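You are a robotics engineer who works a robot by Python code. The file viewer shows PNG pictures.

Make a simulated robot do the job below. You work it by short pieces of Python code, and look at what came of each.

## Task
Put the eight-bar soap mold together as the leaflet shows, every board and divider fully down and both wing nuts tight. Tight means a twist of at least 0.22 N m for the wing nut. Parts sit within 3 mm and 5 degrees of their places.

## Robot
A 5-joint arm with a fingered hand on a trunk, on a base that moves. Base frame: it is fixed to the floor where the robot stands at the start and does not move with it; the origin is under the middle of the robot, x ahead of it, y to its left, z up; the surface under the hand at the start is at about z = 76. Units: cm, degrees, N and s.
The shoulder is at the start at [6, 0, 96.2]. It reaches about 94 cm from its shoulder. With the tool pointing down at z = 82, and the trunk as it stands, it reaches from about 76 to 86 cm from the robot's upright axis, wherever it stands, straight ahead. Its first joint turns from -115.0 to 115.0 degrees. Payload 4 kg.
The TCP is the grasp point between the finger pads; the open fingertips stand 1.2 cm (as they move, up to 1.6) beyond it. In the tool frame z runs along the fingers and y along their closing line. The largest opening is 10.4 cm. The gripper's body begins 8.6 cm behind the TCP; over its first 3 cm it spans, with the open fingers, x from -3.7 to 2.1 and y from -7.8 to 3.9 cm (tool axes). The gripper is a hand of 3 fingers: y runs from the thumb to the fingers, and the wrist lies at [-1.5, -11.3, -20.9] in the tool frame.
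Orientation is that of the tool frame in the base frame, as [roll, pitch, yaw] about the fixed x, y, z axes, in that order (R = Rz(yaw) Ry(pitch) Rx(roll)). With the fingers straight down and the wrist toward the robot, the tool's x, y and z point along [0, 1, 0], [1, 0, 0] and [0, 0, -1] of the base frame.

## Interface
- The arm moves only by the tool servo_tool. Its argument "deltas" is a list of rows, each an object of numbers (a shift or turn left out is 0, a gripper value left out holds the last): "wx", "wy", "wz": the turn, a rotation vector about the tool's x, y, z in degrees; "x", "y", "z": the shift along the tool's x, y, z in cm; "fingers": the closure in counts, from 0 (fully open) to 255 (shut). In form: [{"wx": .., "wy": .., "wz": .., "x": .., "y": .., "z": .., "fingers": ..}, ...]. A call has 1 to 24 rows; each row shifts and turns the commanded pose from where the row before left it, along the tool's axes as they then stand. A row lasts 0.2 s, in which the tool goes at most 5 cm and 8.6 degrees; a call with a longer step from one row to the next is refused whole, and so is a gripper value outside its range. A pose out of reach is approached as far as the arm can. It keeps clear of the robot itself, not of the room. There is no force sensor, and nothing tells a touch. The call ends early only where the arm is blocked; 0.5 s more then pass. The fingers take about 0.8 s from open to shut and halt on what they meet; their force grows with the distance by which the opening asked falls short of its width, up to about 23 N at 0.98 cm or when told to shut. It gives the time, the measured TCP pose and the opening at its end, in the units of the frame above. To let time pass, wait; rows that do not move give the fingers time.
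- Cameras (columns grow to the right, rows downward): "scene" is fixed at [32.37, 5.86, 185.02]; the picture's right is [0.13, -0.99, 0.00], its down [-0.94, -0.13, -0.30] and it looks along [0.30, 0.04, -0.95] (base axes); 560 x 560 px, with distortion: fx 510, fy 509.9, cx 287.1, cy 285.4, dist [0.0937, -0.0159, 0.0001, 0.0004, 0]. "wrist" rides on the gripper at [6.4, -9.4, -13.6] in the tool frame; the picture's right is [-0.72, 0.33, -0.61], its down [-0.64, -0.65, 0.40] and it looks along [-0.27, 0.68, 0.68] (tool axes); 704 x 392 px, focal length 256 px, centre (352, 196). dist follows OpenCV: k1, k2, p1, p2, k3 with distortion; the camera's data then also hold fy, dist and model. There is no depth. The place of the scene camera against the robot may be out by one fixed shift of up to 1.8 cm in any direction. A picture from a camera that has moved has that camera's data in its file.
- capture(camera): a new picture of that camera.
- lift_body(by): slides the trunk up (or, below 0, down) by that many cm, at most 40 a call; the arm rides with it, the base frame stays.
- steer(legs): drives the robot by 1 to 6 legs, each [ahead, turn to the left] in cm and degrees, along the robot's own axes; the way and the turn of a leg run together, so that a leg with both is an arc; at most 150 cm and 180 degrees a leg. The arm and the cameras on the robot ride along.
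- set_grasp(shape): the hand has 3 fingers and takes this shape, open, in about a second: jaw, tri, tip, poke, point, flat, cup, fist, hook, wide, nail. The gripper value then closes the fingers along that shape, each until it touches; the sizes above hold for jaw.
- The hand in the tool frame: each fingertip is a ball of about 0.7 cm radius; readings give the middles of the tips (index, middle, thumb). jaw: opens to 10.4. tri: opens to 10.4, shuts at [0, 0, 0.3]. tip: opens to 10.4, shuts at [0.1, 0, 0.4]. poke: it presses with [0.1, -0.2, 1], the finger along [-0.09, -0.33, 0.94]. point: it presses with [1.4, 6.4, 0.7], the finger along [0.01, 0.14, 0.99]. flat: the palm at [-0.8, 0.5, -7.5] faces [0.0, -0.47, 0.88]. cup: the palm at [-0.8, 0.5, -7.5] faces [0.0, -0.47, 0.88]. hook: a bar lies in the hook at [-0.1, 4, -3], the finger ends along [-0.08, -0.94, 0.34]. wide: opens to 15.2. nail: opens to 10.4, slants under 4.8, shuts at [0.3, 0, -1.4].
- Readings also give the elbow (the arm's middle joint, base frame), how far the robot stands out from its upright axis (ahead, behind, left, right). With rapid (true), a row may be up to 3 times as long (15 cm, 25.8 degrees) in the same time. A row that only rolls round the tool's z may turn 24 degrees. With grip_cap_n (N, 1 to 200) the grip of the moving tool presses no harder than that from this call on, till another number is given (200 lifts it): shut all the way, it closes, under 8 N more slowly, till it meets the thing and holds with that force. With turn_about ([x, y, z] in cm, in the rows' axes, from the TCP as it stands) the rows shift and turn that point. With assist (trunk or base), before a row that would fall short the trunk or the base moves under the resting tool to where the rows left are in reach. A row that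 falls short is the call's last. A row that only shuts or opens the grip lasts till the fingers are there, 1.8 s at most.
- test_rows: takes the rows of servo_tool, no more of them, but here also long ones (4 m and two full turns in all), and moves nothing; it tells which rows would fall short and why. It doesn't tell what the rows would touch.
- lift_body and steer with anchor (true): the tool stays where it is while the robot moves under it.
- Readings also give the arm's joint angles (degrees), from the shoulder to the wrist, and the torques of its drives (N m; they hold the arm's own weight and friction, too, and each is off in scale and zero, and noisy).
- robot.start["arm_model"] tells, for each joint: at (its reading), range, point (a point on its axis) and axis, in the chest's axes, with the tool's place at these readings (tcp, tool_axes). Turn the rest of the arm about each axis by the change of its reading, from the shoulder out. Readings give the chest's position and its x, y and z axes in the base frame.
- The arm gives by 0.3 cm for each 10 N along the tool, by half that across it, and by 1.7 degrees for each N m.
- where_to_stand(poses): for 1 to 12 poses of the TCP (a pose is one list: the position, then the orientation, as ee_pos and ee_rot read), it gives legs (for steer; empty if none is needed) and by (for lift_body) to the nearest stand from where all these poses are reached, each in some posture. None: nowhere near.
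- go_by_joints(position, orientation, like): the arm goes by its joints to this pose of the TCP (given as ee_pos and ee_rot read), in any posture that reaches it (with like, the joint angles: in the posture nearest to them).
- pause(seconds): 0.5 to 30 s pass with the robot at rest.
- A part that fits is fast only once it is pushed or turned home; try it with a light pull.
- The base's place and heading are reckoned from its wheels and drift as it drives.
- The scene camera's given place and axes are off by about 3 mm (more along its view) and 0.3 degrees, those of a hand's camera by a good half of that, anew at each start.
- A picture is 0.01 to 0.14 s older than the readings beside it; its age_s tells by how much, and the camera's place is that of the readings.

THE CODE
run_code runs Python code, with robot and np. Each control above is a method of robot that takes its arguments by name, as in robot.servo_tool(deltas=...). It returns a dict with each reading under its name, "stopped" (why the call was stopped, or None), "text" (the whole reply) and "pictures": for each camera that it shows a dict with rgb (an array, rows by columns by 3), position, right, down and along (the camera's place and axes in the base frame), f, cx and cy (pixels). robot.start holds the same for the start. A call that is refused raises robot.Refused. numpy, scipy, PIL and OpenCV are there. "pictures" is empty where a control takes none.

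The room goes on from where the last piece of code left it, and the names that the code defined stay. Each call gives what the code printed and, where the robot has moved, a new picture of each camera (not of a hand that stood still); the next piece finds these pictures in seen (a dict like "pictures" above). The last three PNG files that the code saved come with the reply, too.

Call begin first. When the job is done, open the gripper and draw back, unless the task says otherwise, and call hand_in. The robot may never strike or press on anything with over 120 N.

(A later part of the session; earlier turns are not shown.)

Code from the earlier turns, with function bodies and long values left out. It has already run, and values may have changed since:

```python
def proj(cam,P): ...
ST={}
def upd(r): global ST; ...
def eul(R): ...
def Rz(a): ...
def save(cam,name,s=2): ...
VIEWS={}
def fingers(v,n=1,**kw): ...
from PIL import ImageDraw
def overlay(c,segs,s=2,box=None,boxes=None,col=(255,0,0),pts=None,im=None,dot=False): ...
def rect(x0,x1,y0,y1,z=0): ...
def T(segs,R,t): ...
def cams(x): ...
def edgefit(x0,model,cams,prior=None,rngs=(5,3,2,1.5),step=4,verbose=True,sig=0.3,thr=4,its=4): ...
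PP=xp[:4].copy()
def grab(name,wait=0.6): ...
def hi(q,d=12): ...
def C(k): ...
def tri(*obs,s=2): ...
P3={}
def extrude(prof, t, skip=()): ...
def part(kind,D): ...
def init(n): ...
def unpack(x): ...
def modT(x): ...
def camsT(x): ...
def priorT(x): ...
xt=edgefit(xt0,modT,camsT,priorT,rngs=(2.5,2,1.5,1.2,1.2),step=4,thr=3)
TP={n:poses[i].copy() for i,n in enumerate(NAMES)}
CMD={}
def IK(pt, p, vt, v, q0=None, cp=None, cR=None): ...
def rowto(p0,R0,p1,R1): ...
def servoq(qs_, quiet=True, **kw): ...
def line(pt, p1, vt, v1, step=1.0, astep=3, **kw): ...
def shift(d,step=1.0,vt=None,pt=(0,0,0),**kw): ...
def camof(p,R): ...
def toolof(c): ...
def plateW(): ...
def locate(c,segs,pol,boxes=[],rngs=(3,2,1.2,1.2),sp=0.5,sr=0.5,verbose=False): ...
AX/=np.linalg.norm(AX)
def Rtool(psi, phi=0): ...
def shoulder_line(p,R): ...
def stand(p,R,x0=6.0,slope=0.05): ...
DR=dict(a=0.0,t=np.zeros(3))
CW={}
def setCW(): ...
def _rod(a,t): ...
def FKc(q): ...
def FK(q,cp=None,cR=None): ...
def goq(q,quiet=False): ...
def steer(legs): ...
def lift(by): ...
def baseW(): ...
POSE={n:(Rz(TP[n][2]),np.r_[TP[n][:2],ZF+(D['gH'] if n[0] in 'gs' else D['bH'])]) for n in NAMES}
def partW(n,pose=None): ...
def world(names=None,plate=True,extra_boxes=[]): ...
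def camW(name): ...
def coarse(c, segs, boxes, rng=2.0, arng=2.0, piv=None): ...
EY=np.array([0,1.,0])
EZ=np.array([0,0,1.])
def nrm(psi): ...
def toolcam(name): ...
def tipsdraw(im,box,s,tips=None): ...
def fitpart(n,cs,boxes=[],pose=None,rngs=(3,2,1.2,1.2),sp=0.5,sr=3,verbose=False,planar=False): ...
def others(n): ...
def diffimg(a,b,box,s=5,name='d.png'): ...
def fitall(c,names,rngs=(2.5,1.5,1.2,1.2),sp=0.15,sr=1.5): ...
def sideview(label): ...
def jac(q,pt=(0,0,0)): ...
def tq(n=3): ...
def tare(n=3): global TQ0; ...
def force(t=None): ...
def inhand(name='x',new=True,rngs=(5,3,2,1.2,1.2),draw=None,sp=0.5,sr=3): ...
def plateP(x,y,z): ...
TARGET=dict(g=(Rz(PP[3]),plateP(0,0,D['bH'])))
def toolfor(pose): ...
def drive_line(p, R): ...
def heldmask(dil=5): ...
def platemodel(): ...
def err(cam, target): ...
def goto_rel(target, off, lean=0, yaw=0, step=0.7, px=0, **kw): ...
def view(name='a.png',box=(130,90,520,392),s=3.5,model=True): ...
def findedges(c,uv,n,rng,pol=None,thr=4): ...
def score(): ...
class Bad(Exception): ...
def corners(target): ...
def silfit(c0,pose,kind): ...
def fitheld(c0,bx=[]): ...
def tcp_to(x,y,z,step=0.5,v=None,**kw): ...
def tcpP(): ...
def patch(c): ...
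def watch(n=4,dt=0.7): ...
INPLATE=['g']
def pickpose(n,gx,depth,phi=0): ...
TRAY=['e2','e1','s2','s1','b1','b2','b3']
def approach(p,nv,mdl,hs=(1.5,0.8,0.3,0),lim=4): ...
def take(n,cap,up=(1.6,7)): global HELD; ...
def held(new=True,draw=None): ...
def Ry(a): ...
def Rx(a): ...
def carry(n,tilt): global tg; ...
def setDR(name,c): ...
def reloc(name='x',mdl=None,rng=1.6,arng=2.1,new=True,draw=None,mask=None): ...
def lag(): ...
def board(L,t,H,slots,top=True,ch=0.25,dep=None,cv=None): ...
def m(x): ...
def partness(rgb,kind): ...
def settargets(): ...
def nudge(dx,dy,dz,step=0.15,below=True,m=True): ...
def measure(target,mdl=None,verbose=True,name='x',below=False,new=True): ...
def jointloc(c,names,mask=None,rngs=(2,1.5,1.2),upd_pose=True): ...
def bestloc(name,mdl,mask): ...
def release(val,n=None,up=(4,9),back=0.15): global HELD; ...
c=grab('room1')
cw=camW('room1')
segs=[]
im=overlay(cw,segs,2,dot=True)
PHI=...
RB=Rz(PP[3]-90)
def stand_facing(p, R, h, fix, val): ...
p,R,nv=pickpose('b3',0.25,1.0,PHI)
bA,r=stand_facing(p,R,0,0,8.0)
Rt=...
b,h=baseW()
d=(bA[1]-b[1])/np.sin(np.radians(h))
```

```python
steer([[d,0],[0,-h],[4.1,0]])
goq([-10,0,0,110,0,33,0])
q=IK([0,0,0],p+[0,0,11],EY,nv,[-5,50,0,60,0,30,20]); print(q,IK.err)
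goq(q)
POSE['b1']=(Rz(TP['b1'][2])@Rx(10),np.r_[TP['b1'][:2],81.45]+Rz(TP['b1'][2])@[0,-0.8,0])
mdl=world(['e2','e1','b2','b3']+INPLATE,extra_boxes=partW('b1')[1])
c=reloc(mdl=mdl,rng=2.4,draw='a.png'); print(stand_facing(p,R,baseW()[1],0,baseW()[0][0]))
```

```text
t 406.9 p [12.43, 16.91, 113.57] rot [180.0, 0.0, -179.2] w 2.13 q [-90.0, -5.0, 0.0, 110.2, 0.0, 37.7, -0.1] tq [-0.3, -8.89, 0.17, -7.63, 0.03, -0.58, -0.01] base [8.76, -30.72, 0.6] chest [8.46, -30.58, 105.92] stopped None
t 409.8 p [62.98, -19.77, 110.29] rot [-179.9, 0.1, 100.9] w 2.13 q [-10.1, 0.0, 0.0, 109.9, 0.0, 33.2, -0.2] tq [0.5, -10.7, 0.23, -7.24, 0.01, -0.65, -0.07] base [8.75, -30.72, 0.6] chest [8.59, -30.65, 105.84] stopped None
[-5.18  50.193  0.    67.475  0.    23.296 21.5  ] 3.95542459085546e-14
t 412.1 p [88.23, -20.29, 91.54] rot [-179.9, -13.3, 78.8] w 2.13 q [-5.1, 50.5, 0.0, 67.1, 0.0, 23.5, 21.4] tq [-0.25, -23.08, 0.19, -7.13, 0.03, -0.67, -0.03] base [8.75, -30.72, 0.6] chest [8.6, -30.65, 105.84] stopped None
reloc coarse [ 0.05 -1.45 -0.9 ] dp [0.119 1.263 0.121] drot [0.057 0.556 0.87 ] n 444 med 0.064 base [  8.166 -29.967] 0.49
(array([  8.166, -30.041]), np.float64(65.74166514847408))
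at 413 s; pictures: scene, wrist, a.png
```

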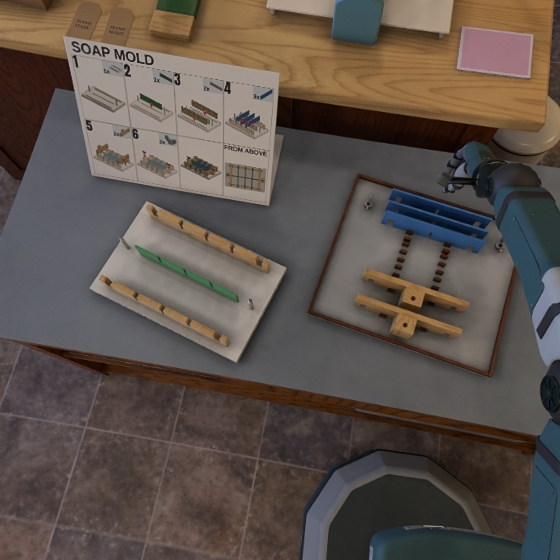

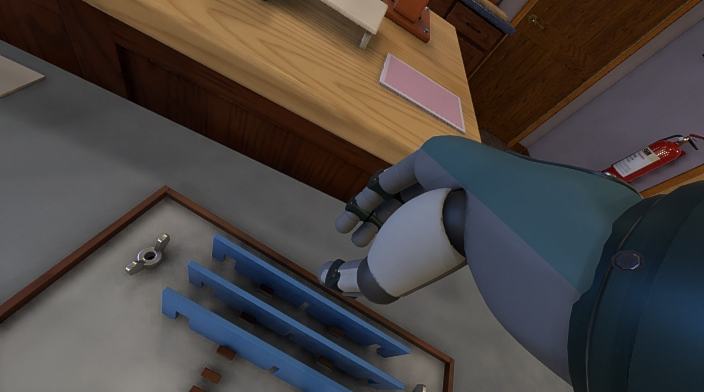

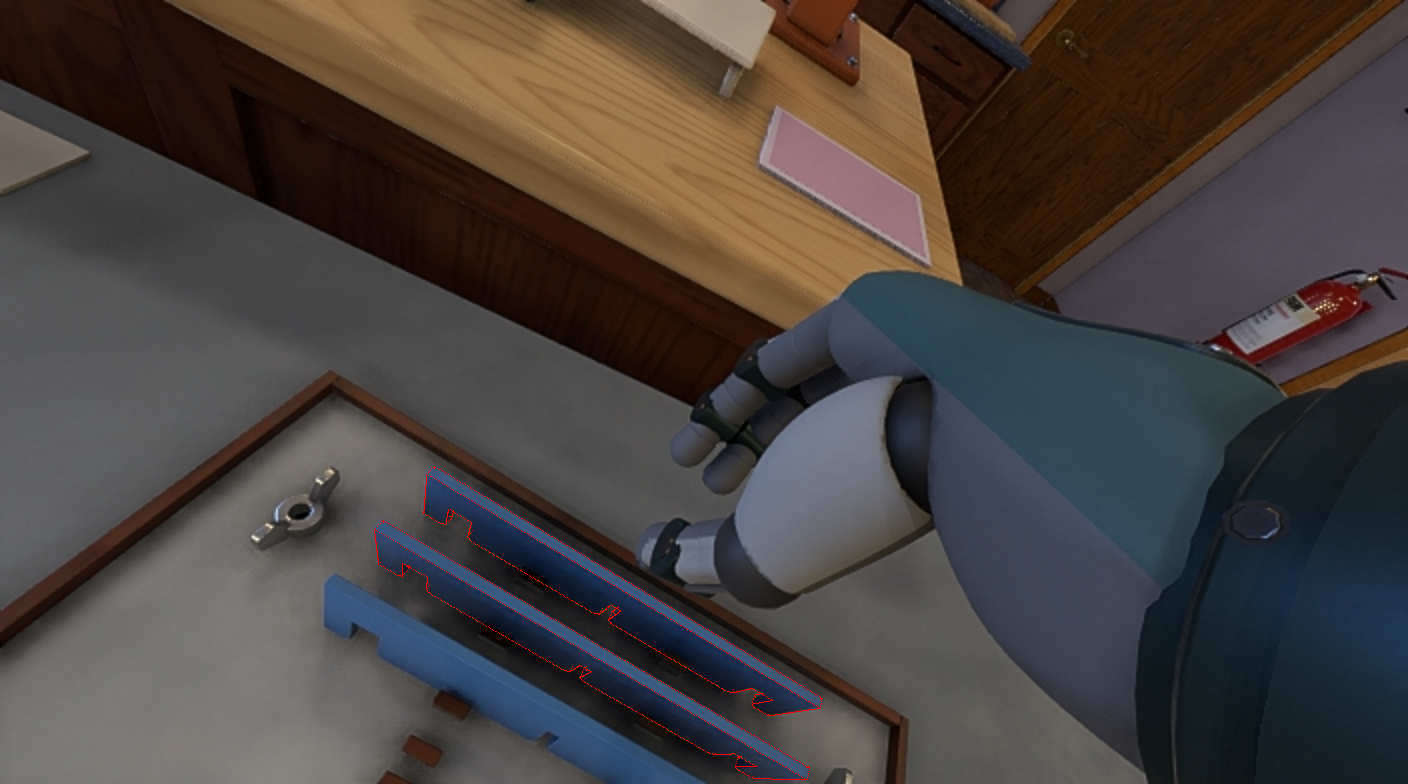

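```python
csT=camsT(xt)[:-1]+[c]
def tray_segs(x):
    cx,cy,z,a,hx,hy,w=x
    return T(np.array(rect(-hx,hx,-hy,hy)+rect(-hx+w,hx-w,-hy+w,hy-w)),Rz(a),np.array([cx,cy,z]))
x0=np.r_[(P3['trayFL'][:2]+P3['trayNR'][:2])/2,77.4,77.77,19.75,17.85,0.6]
XTR=edgefit(x0,lambda x:[(tray_segs(x),np.zeros(8),[])]*len(csT),lambda x:csT,lambda x:(x-x0)/0.5,rngs=(3,2,1.5,1.2)); print(XTR)
def traymodel(names,extra=[]):
    S,P,B=world(names+INPLATE,extra_boxes=extra); s=tray_segs(XTR); return np.concatenate([S,s]),np.r_[P,np.zeros(8)],B
overlay(c,tray_segs(XTR),2).save('a.png')
mdl=traymodel(['e2','e1','b2','b3'],partW('b1')[1])
p,R,nv=pickpose('b3',0.25,1.05,PHI)
fingers(225,2); print(ST['w'])
c=approach(p,nv,mdl)
```

```text
n [228, 383, 298, 245, 199, 533, 316, 303] med [0.17, 0.26, 0.2, 0.23, 0.17, 0.23, 0.12, 0.28]
[ 73.559 -18.343  77.503  77.802  19.894  17.889   0.641]
1.09
reloc coarse None dp [-0.007 -0.059  0.034] drot [ 0.047  0.306 -0.076] n 811 med 0.13 base [  8.147 -29.92 ] 0.41
1.5 [ 0.026 -0.05   0.025]
0.8 [ 0.255  0.03  -0.232]
0.3 [-0.034  0.022  0.121]
0 [ 0.137 -0.023 -0.067]
at 423 s; pictures: scene, wrist, a.png
```

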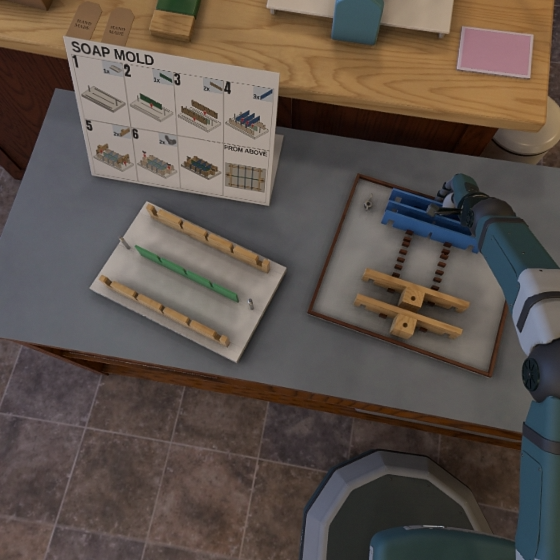

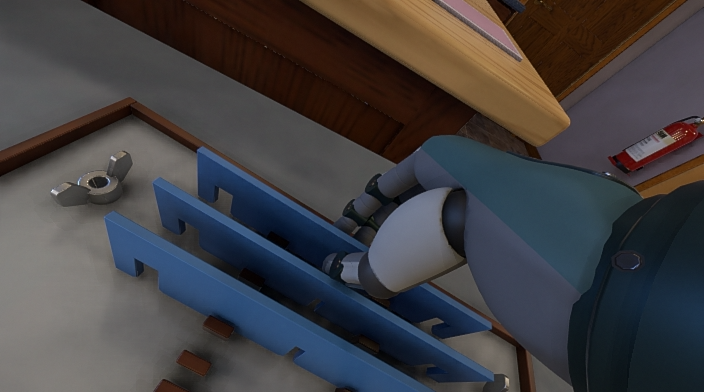

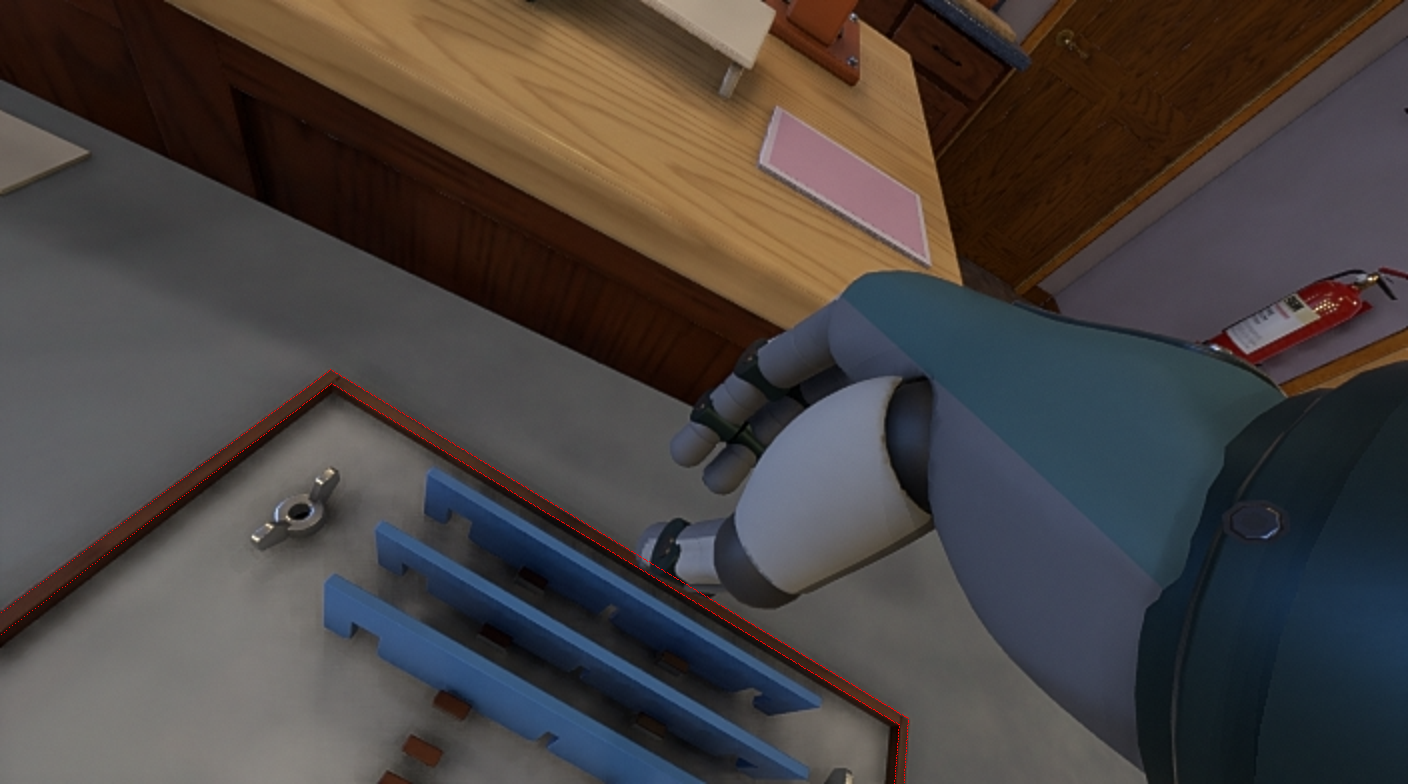

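```python
grab('nut1'); VIEWS['nut1']['loc']=locate(camW('nut1'),*mdl)
fingers(255,3,grip_cap_n=7); print('w',ST['w'],ST['tips'].tolist())
pp,RR=FK(CMD['q']); HELD=dict(n='b3',pose=(RR.T@POSE['b3'][0],RR.T@(POSE['b3'][1]-pp)))
shift([0,0,1.5],vt=EY,step=0.4)
def held(new=True,draw=None,occ=[]):
    if new: grab('x',0.5)
    p,R=FK(CMD['q']); bx=[(R.T@Rb,R.T@(tb-p),lo,h) for Rb,tb,lo,h in occ]
    pose,x,r=fitheld(toolcam('x'),bx); HELD['pose']=pose; Rb=R@pose[0]
    print('held slip',x.round(2),'t',pose[1],'lean,tilt,yaw',eul(Rb).round(2),'n',len(r),'med %.2f'%np.median(np.abs(r)),'w',ST['w'])
    if draw:
        s,b=partW(HELD['n'],pose); overlay(toolcam('x'),s,3,box=(110,50,560,392),boxes=b+bx,dot=True).save(draw)
occ=partW('b2')[1]
for i in range(6):
    shift([0,0,0.3*(-1)**i],vt=EY); upd(robot.pause(seconds=1.5)); held(occ=occ,draw='a.png')
```

```text
w 0.0 [[0.5, 0.73, 0.53], [-1.1, 0.8, 0.39], [0.07, -0.87, 0.32]]
held slip [ 0.07 -0.16 -0.02  1.19 -0.95  2.24] t [ 0.056  0.162 -1.042] lean,tilt,yaw [ 1.18 -0.97 80.01] n 295 med 0.08 w 0.07
held slip [-0.    0.03  0.   -0.26  0.49 -0.16] t [ 0.055  0.137 -1.045] lean,tilt,yaw [ 0.92 -0.48 79.85] n 304 med 0.09 w 0.04
held slip [-0. -0. -0. -0.  0. -0.] t [ 0.054  0.138 -1.044] lean,tilt,yaw [ 0.92 -0.48 79.85] n 300 med 0.10 w 0.04
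held slip [-0.01  0.    0.    0.02 -0.04  0.03] t [ 0.047  0.138 -1.047] lean,tilt,yaw [ 0.94 -0.51 79.88] n 299 med 0.10 w 0.04
held slip [ 0.   -0.   -0.   -0.03  0.03 -0.02] t [ 0.052  0.138 -1.046] lean,tilt,yaw [ 0.92 -0.48 79.87] n 299 med 0.08 w 0.04
held slip [-0.   -0.   -0.    0.03 -0.02  0.01] t [ 0.049  0.139 -1.046] lean,tilt,yaw [ 0.95 -0.51 79.88] n 301 med 0.09 w 0.04
at 441 s; pictures: scene, wrist, a.png
```

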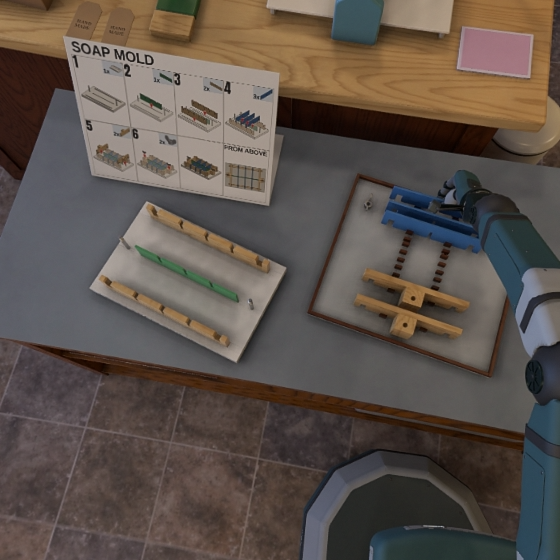

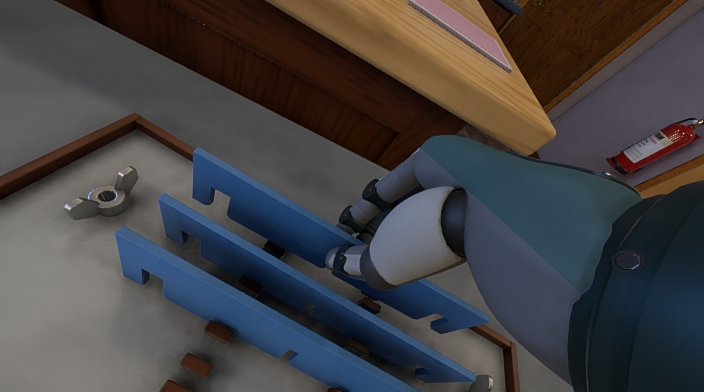

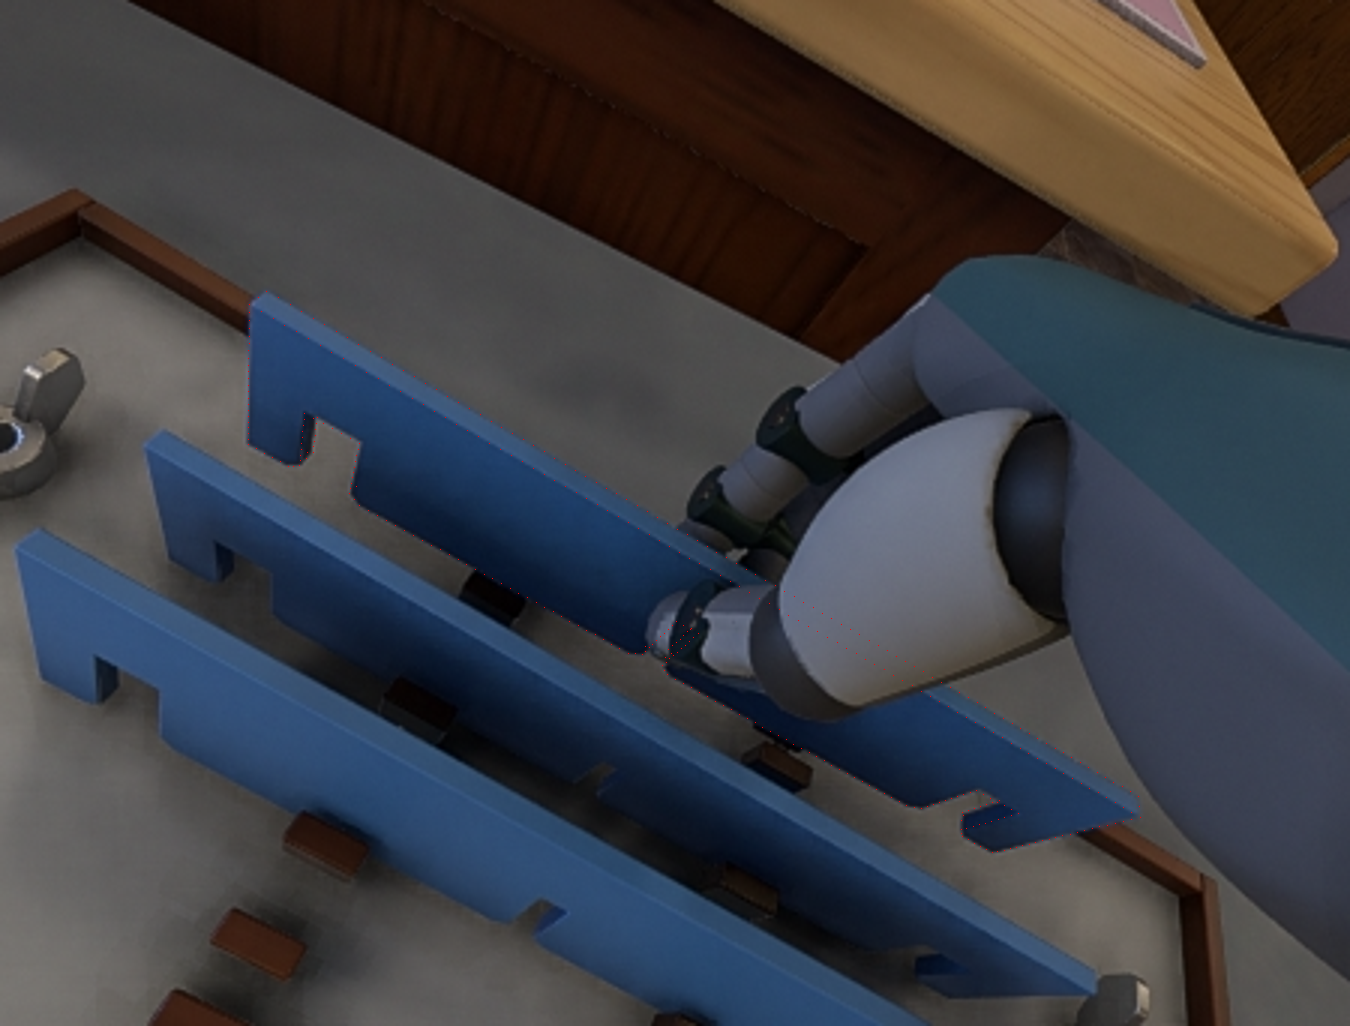

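```python
def jmove(q1,step=3.0):
    q0=CMD['q'].copy(); q1=np.array(q1,float); n=int(np.ceil(np.abs(q1-q0).max()/step*1.3))+2
    s=(1-np.cos(np.linspace(0,np.pi,n+1)[1:]))/2
    return servoq([q0+(q1-q0)*k for k in s])
def j1(a,step=3.0):
    q=CMD['q'].copy(); q[0]=a; return jmove(q,step)
def retract(r=50,z=98):
    p,R=FK(CMD['q']); b,h=baseW(); s=b+6*nrm(h)[:2]; u=(p[:2]-s)/np.linalg.norm(p[:2]-s)
    return line([0,0,0],np.r_[s+r*u,z],R.T@EZ,EZ,step=1.5)
def wrap(a): return (a+180)%360-180
def goto_xy(x,y,back=False):
    b,h=baseW(); d=np.array([x,y])-b; a=np.degrees(np.arctan2(d[1],d[0]))+(180 if back else 0); t=wrap(a-h)
    legs=([[0,t]] if abs(t)>0.4 else [])+[[np.linalg.norm(d)*(-1 if back else 1),0]]
    print('legs',np.round(legs,1).tolist()); return steer(legs)
shift([0,0,8],vt=EY,step=1); del POSE['b3']; TRAY.remove('b3')
retract(); held()
steer([[-4,0]]); j1(45)
steer([[0,87.3-baseW()[1]]]); j1(90); held()
steer([[52,0]]); held()
c=reloc(new=False,mdl=platemodel(),mask=heldmask(),rng=3,arng=2.8,draw='a.png')
```

```text
held slip [-0.06  0.    0.01  0.18 -0.54  0.57] t [-0.008  0.14  -1.069] lean,tilt,yaw [ 1.12 -1.05 79.43] n 294 med 0.10 w 0.04
t 448.8 p [60.29, -24.54, 98.0] rot [-180.0, -13.1, 77.3] w 0.06 q [-3.2, 8.2, 0.0, 123.8, 0.0, 9.1, 21.1] tq [0.11, -11.9, 0.23, -6.71, 0.03, -0.7, -0.06] base [4.49, -30.75, 0.8] chest [4.5, -30.7, 105.89] stopped None
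t 457.5 p [40.47, 10.53, 98.03] rot [179.8, -13.1, 114.8] w 0.12 q [44.9, 8.1, 0.0, 123.7, 0.0, 9.1, 21.1] tq [0.19, -12.18, 0.15, -6.58, 0.04, -0.67, -0.04] base [4.7, -30.64, 86.5] chest [4.51, -30.71, 105.89] stopped None
held slip [ 0.04 -0.01  0.03  0.19  0.07 -0.48] t [ 0.042  0.153 -1.084] lean,tilt,yaw [ 1.28 -0.99 71.51] n 302 med 0.11 w 0.12
t 465.7 p [58.29, 27.22, 98.15] rot [179.7, -13.1, 70.1] w 0.12 q [89.8, 8.1, 0.0, 123.7, 0.0, 9.0, 21.1] tq [0.46, -12.01, 0.24, -6.73, 0.05, -0.68, -0.04] base [7.46, 21.35, 86.5] chest [7.75, 21.4, 105.97] stopped None
held slip [ 0.01  0.   -0.   -0.2   0.08 -0.07] t [ 0.046  0.151 -1.08 ] lean,tilt,yaw [ 1.08 -0.85 71.46] n 301 med 0.06 w 0.12
reloc coarse [ 0.8  -0.65 -0.3 ] dp [-0.483  0.87   0.051] drot [ 0.079 -0.066  1.102] n 649 med 0.144 base [ 7.086 21.976] 87.36
at 466 s; pictures: scene, wrist, a.png
```

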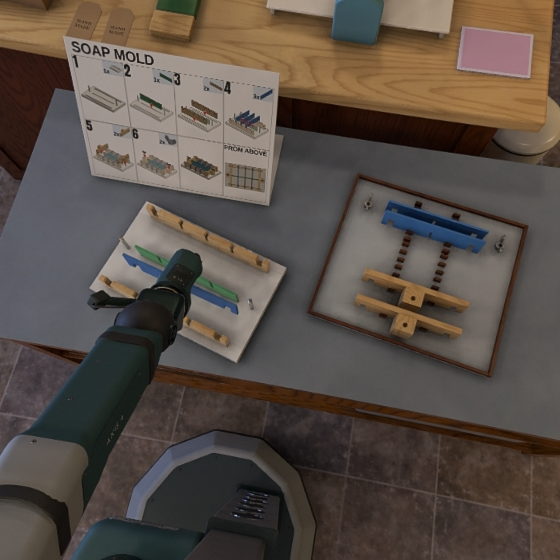

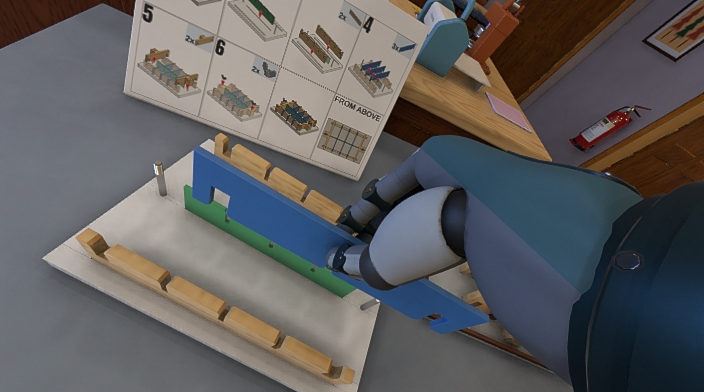

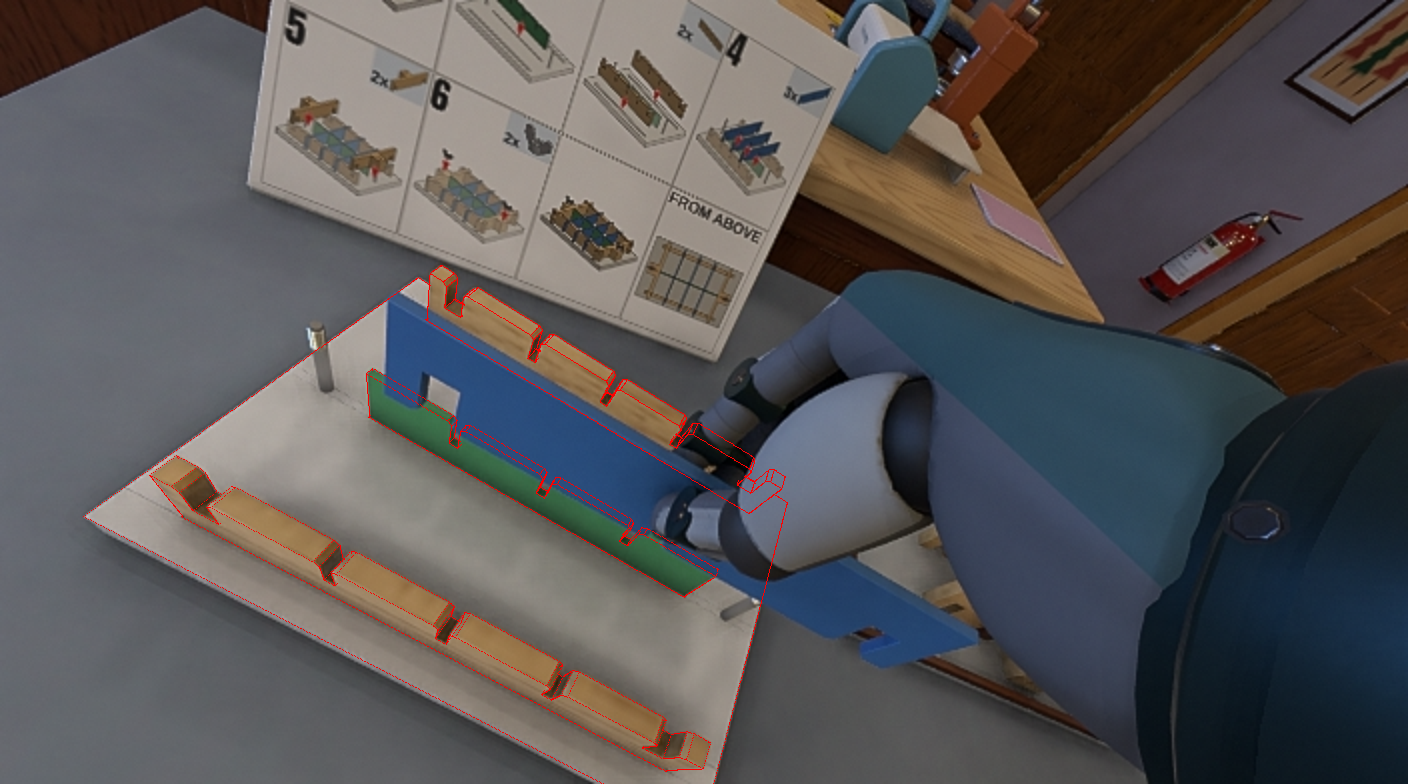

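```python
def steer(legs):
    b,h=baseW(); b=b.copy(); z=CW['p'][2]; z0=ST['cp'][2]
    r=robot.steer(legs=[[float(a),float(t)] for a,t in legs]); upd(r)
    if r['stopped']:
        setCW(); CMD['p'],CMD['R']=FK(CMD['q']); print(r['text']); raise Bad('steer stopped')
    for a,t in legs:
        b+=a*np.sinc(t/360)*nrm(h+t/2)[:2]; h+=t
    bo=(Rz(DR['a'])@ST['cp']+DR['t'])[:2]
    CW['p']=np.r_[b,z]; CW['R']=Rz(h)
    DR['a']=h-np.degrees(np.arctan2(ST['cR'][1,0],ST['cR'][0,0])); DR['t']=CW['p']-Rz(DR['a'])@ST['cp']
    CMD['p'],CMD['R']=FK(CMD['q']); print('base',b,round(h,2),'odo says',bo,'t',r['clock'])
    if np.linalg.norm(b-bo)>4: raise Bad('odometry differs')
    return r
def to_left_end(tg,yb=106.5):
    bB,r=stand_facing(*toolfor(tg),-90,1,yb); print('stand',bB,r)
    b,h=baseW(); steer([[(115.5-b[1])/np.sin(np.radians(h)),0]])
    steer([[0,-2.5-h]]); j1(97)
    b,h=baseW(); steer([[(bB[0]-b[0])/np.cos(np.radians(h)),0]])
    return bB
tg=TARGET['b3']
bB=to_left_end(tg); held()
save(VIEWS['x'],'a.png')
```

```text
stand [ 67.464 106.5  ] 66.57866620549832
base [ 11.399 115.5  ] 87.36 odo says [ 11.567 115.27 ] t 471.1
base [ 11.399 115.5  ] -2.5 odo says [ 11.399 115.5  ] t 475.2
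base [ 67.464 113.052] -2.5 odo says [ 67.844 113.381] t 480.1
held slip [ 0.02 -0.04 -0.05 -0.48 -0.14 -0.1 ] t [ 0.055  0.191 -1.023] lean,tilt,yaw [  0.62  -1.03 -24.4 ] n 302 med 0.07 w 0.0
at 481 s; pictures: scene, wrist, a.png
```

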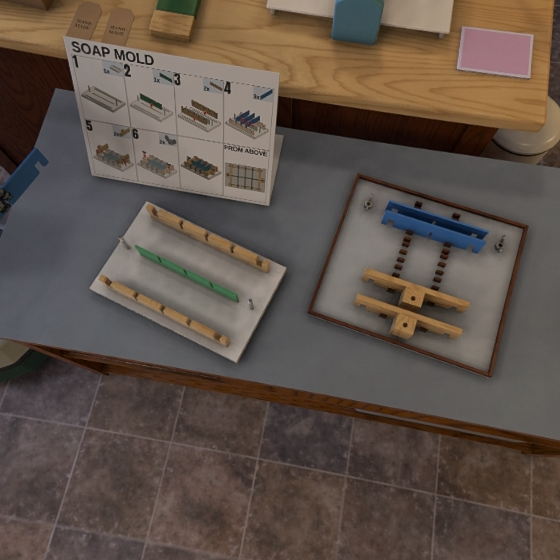

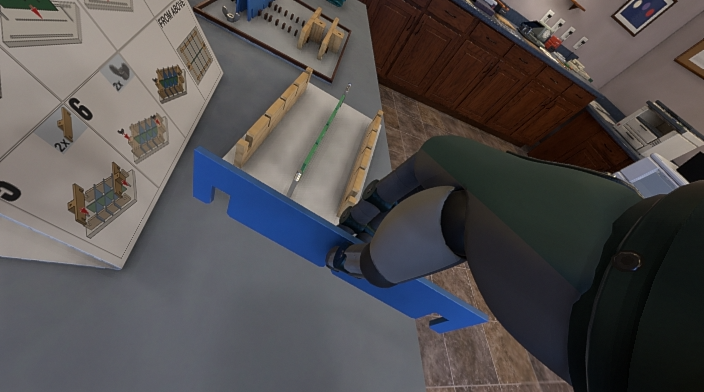

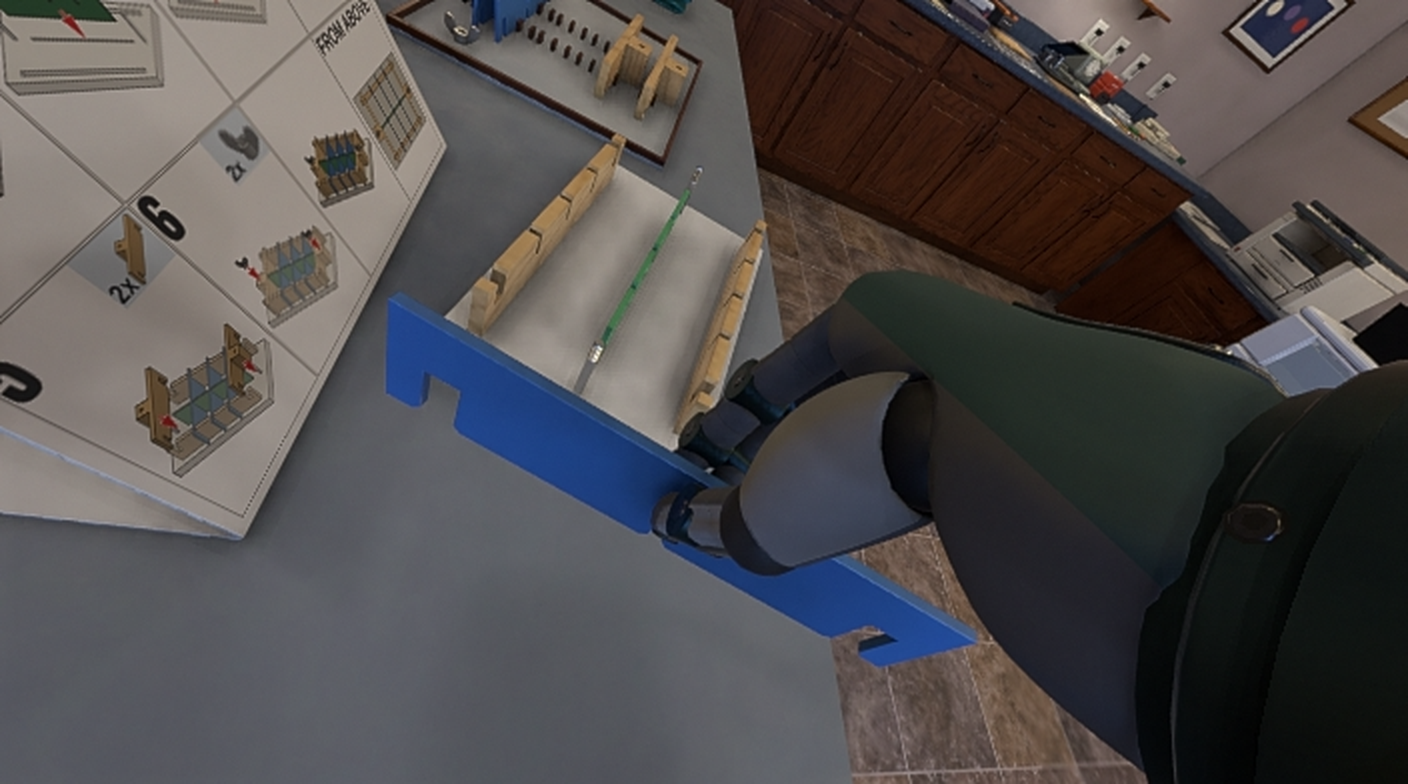

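```python
def face_table(tg,yb=106.5):
    c=reloc(new=False,mdl=traymodel([n for n in TRAY if n!='b1']),mask=heldmask(),rng=2.4,arng=2.1,draw='a.png')
    bB,r=stand_facing(*toolfor(tg),-90,1,yb); b,h=baseW(); print('stand',bB,r)
    assert b[1]>110.5
    d=(bB[0]-b[0])/np.cos(np.radians(h))
    if abs(d)>0.5: steer([[d,0]])
    j1(60); steer([[0,-90-h]]); j1(5)
    b,h=baseW(); steer([[b[1]-yb,0]]); held()
face_table(tg)
```

```text
reloc coarse [-1.75 -0.75 -0.5 ] dp [ 1.386  0.295 -0.161] drot [-0.198 -0.089  0.805] n 602 med 0.247 base [ 68.147 113.336] -1.69
stand [ 67.359 106.5  ] 66.64434884807989
base [ 67.359 113.36 ] -1.69 odo says [ 67.288 113.691] t 481.4
base [ 67.359 113.36 ] -90.0 odo says [ 67.4   113.389] t 489.8
base [ 67.359 106.5  ] -90.0 odo says [ 67.248 106.23 ] t 496.9
held slip [-0.01 -0.06  0.04  0.61 -0.14 -0.93] t [ 0.054  0.249 -1.06 ] lean,tilt,yaw [  1.24  -1.17 -20.83] n 303 med 0.09 w 0.0
at 497 s; pictures: scene, wrist, a.png
```

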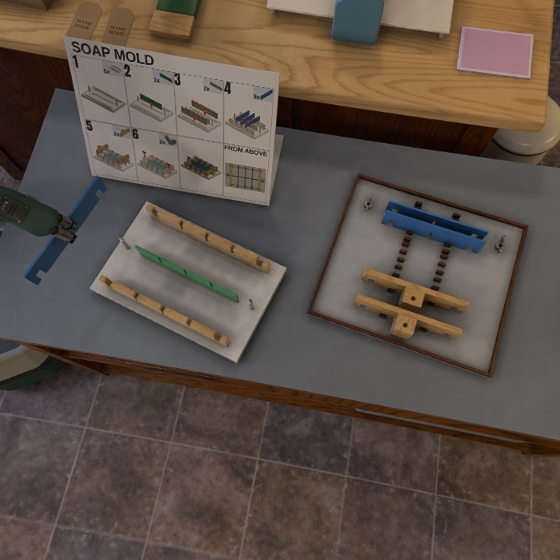

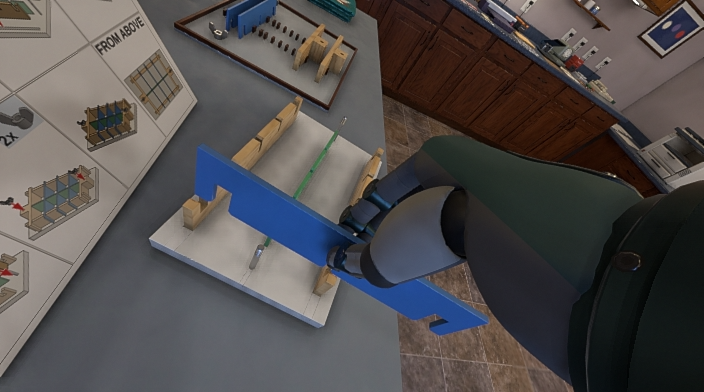

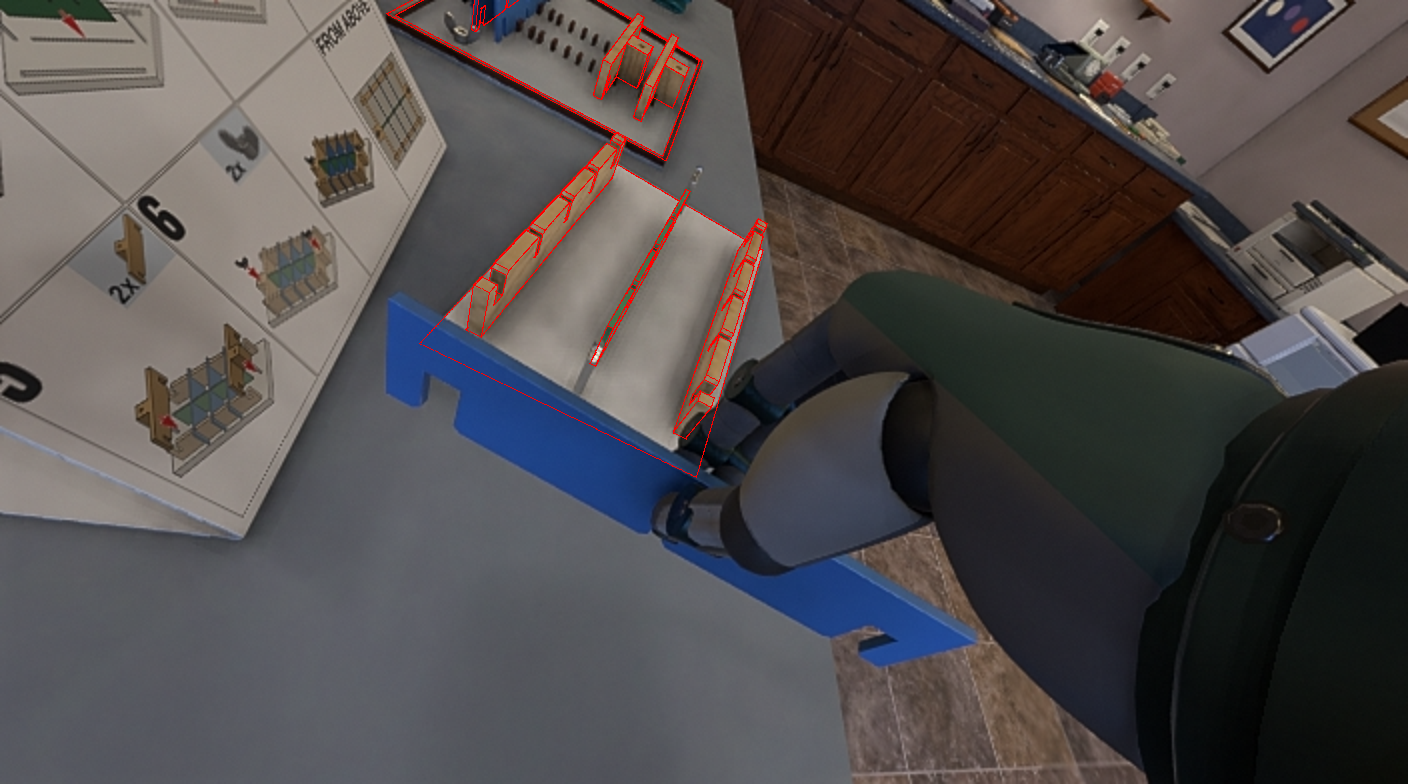

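```python
c=reloc(new=False,mdl=platemodel(),mask=heldmask(),rng=1.6,arng=1.4)
Rh,th=HELD['pose']; OFF=[np.eye(3),np.zeros(3)]
line(th,tg[1]+[0,0,11],Rh[:,1],tg[0][:,1],step=1.2); print(CMD['q'])
held(); c=reloc(new=False,mdl=platemodel(),mask=heldmask(),rng=0.8,arng=0.7)
measure(tg,new=False); corners(tg); print(stand_facing(*toolfor(tg),baseW()[1],1,baseW()[0][1]))
goto_rel(tg,[0,0,7],step=0.8); measure(tg); corners(tg)
view(box=(20,50,500,392),s=3)
```

```text
reloc coarse [ 0.7  -0.15  0.2 ] dp [-0.488  0.297 -0.088] drot [0.126 0.244 0.037] n 319 med 0.141 base [ 66.835 106.798] -89.96
[ 5.201 50.379  0.    64.481  0.    25.267 18.904]
held slip [-0.01  0.    0.02  0.31 -0.15 -0.04] t [ 0.045  0.248 -1.082] lean,tilt,yaw [  0.31  -0.04 -19.14] n 307 med 0.13 w 0.0
reloc coarse [-0.15 -0.05  0.2 ] dp [ 0.134  0.029 -0.038] drot [ 0.063  0.171 -0.201] n 501 med 0.202 base [ 67.254 106.811] -90.16
bottom [ 0.049  0.101 10.989] rot [ 0.305 -0.036 -0.22 ] | slip [-0.  0.  0.  0. -0.  0.] n 308 510 med 0.13 0.12 tool d [-0.06  0.    0.01]
   corners +x [ 0.049  0.059 10.996]  -x [ 0.049  0.144 10.982]
(array([ 66.997, 106.811]), np.float64(66.71745281690525))
bottom [-0.089 -0.006  7.01 ] rot [0.107 0.551 0.201] | slip [ 0.02 -0.01 -0.02  0.07  0.14 -0.08] n 305 549 med 0.13 0.11 tool d [-0.14 -0.    0.04]
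   corners +x [-0.09   0.033  6.904]  -x [-0.089 -0.045  7.117]
at 505 s; pictures: scene, wrist, a.png
```

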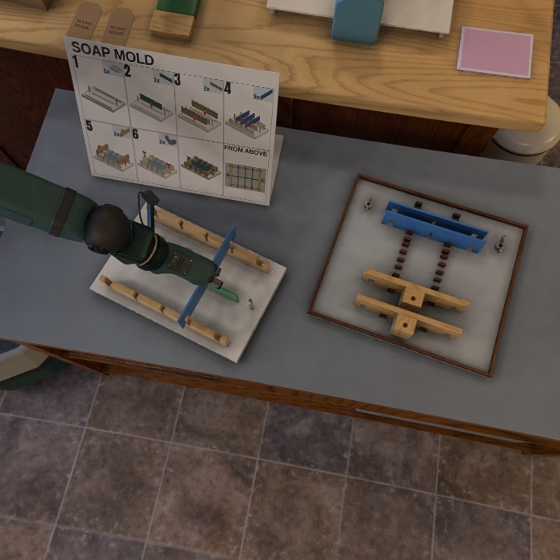

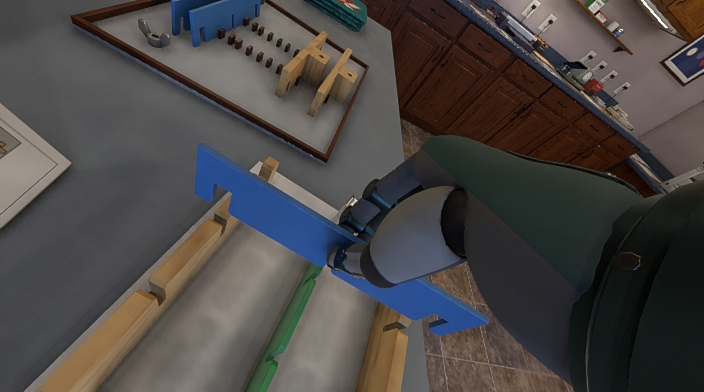

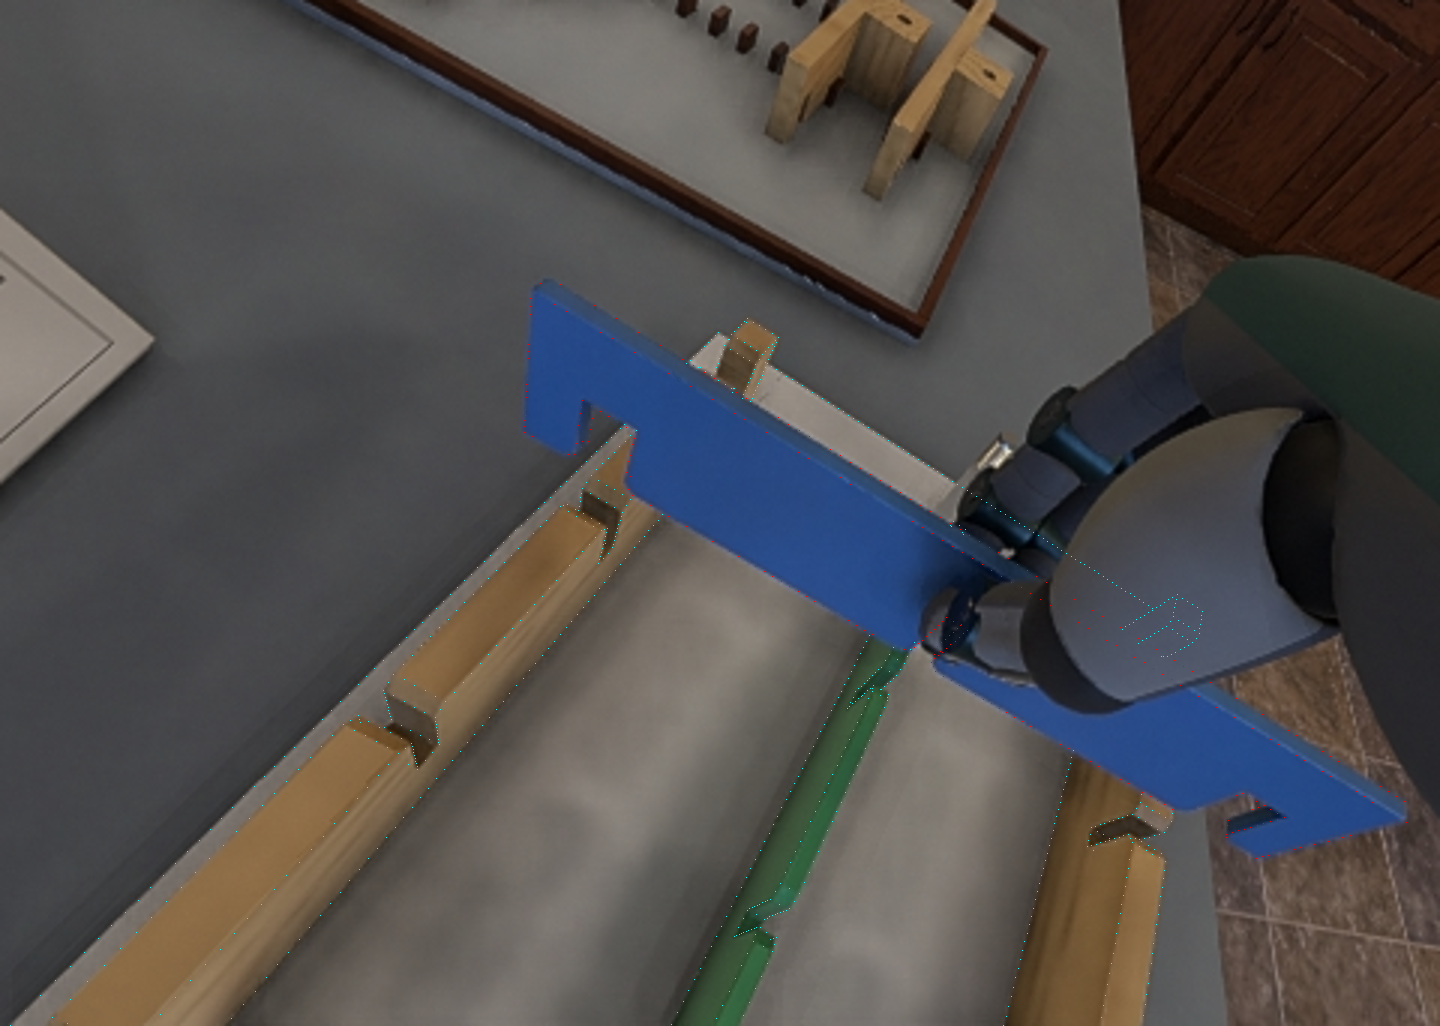

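```python
def descend(hs,lim=3.5):
    for h in hs:
        goto_rel(tg,[0,0,h],step=0.35); measure(tg,below=True); corners(tg); F=force(); print('   F',tg[0].T@F)
        if np.linalg.norm(F)>lim or abs(HELD['eb'][2]-h)>0.25 or abs(HELD['eb'][1])>0.25 or abs(HELD['eb'][0])>0.25: raise Bad('check')
tare(2)
descend((5.4,4.5,3.4,2.8,2.4))
view(box=(20,50,500,392),s=3)
```

```text
bottom [-0.017 -0.071  5.39 ] rot [0.181 0.613 0.132] | slip [ 0.02 -0.01 -0.02  0.07  0.11 -0.1 ] n 304 554 med 0.12 0.10 tool d [-0.15 -0.07  0.04]
   corners +x [-0.017 -0.045  5.272]  -x [-0.016 -0.097  5.509]
   F [ 0.003 -0.081 -0.087]
bottom [0.081 0.007 4.414] rot [-0.416  0.269 -0.406] | slip [ 0.01  0.01  0.01 -0.22  0.13 -0.21] n 305 541 med 0.12 0.12 tool d [-0.09 -0.05 -0.05]
   corners +x [ 0.08  -0.072  4.363]  -x [0.081 0.086 4.466]
   F [ 0.073 -0.393 -0.323]
bottom [-0.     0.012  3.463] rot [ 0.185  0.231 -0.089] | slip [-0.02 -0.01  0.    0.16 -0.23  0.28] n 289 537 med 0.10 0.10 tool d [-0.11 -0.04  0.02]
   corners +x [-0.    -0.005  3.418]  -x [-0.     0.029  3.508]
   F [ 0.093 -0.367 -0.323]
bottom [-0.06   0.046  2.767] rot [-0.033  0.31   0.377] | slip [-0.04  0.01  0.01 -0.12 -0.18  0.14] n 281 537 med 0.09 0.13 tool d [-0.13 -0.   -0.03]
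   corners +x [-0.06   0.119  2.707]  -x [-0.059 -0.027  2.827]
   F [ 0.175 -0.573 -0.545]
bottom [ 0.011 -0.002  2.513] rot [0.351 0.246 0.013] | slip [ 0.02 -0.02 -0.    0.24  0.2  -0.01] n 275 548 med 0.09 0.16 tool d [-0.11 -0.01  0.08]
   corners +x [0.011 0.    2.465]  -x [ 0.011 -0.005  2.561]
   F [-0.208 -0.069  2.746]
at 513 s; pictures: scene, wrist, a.png
```

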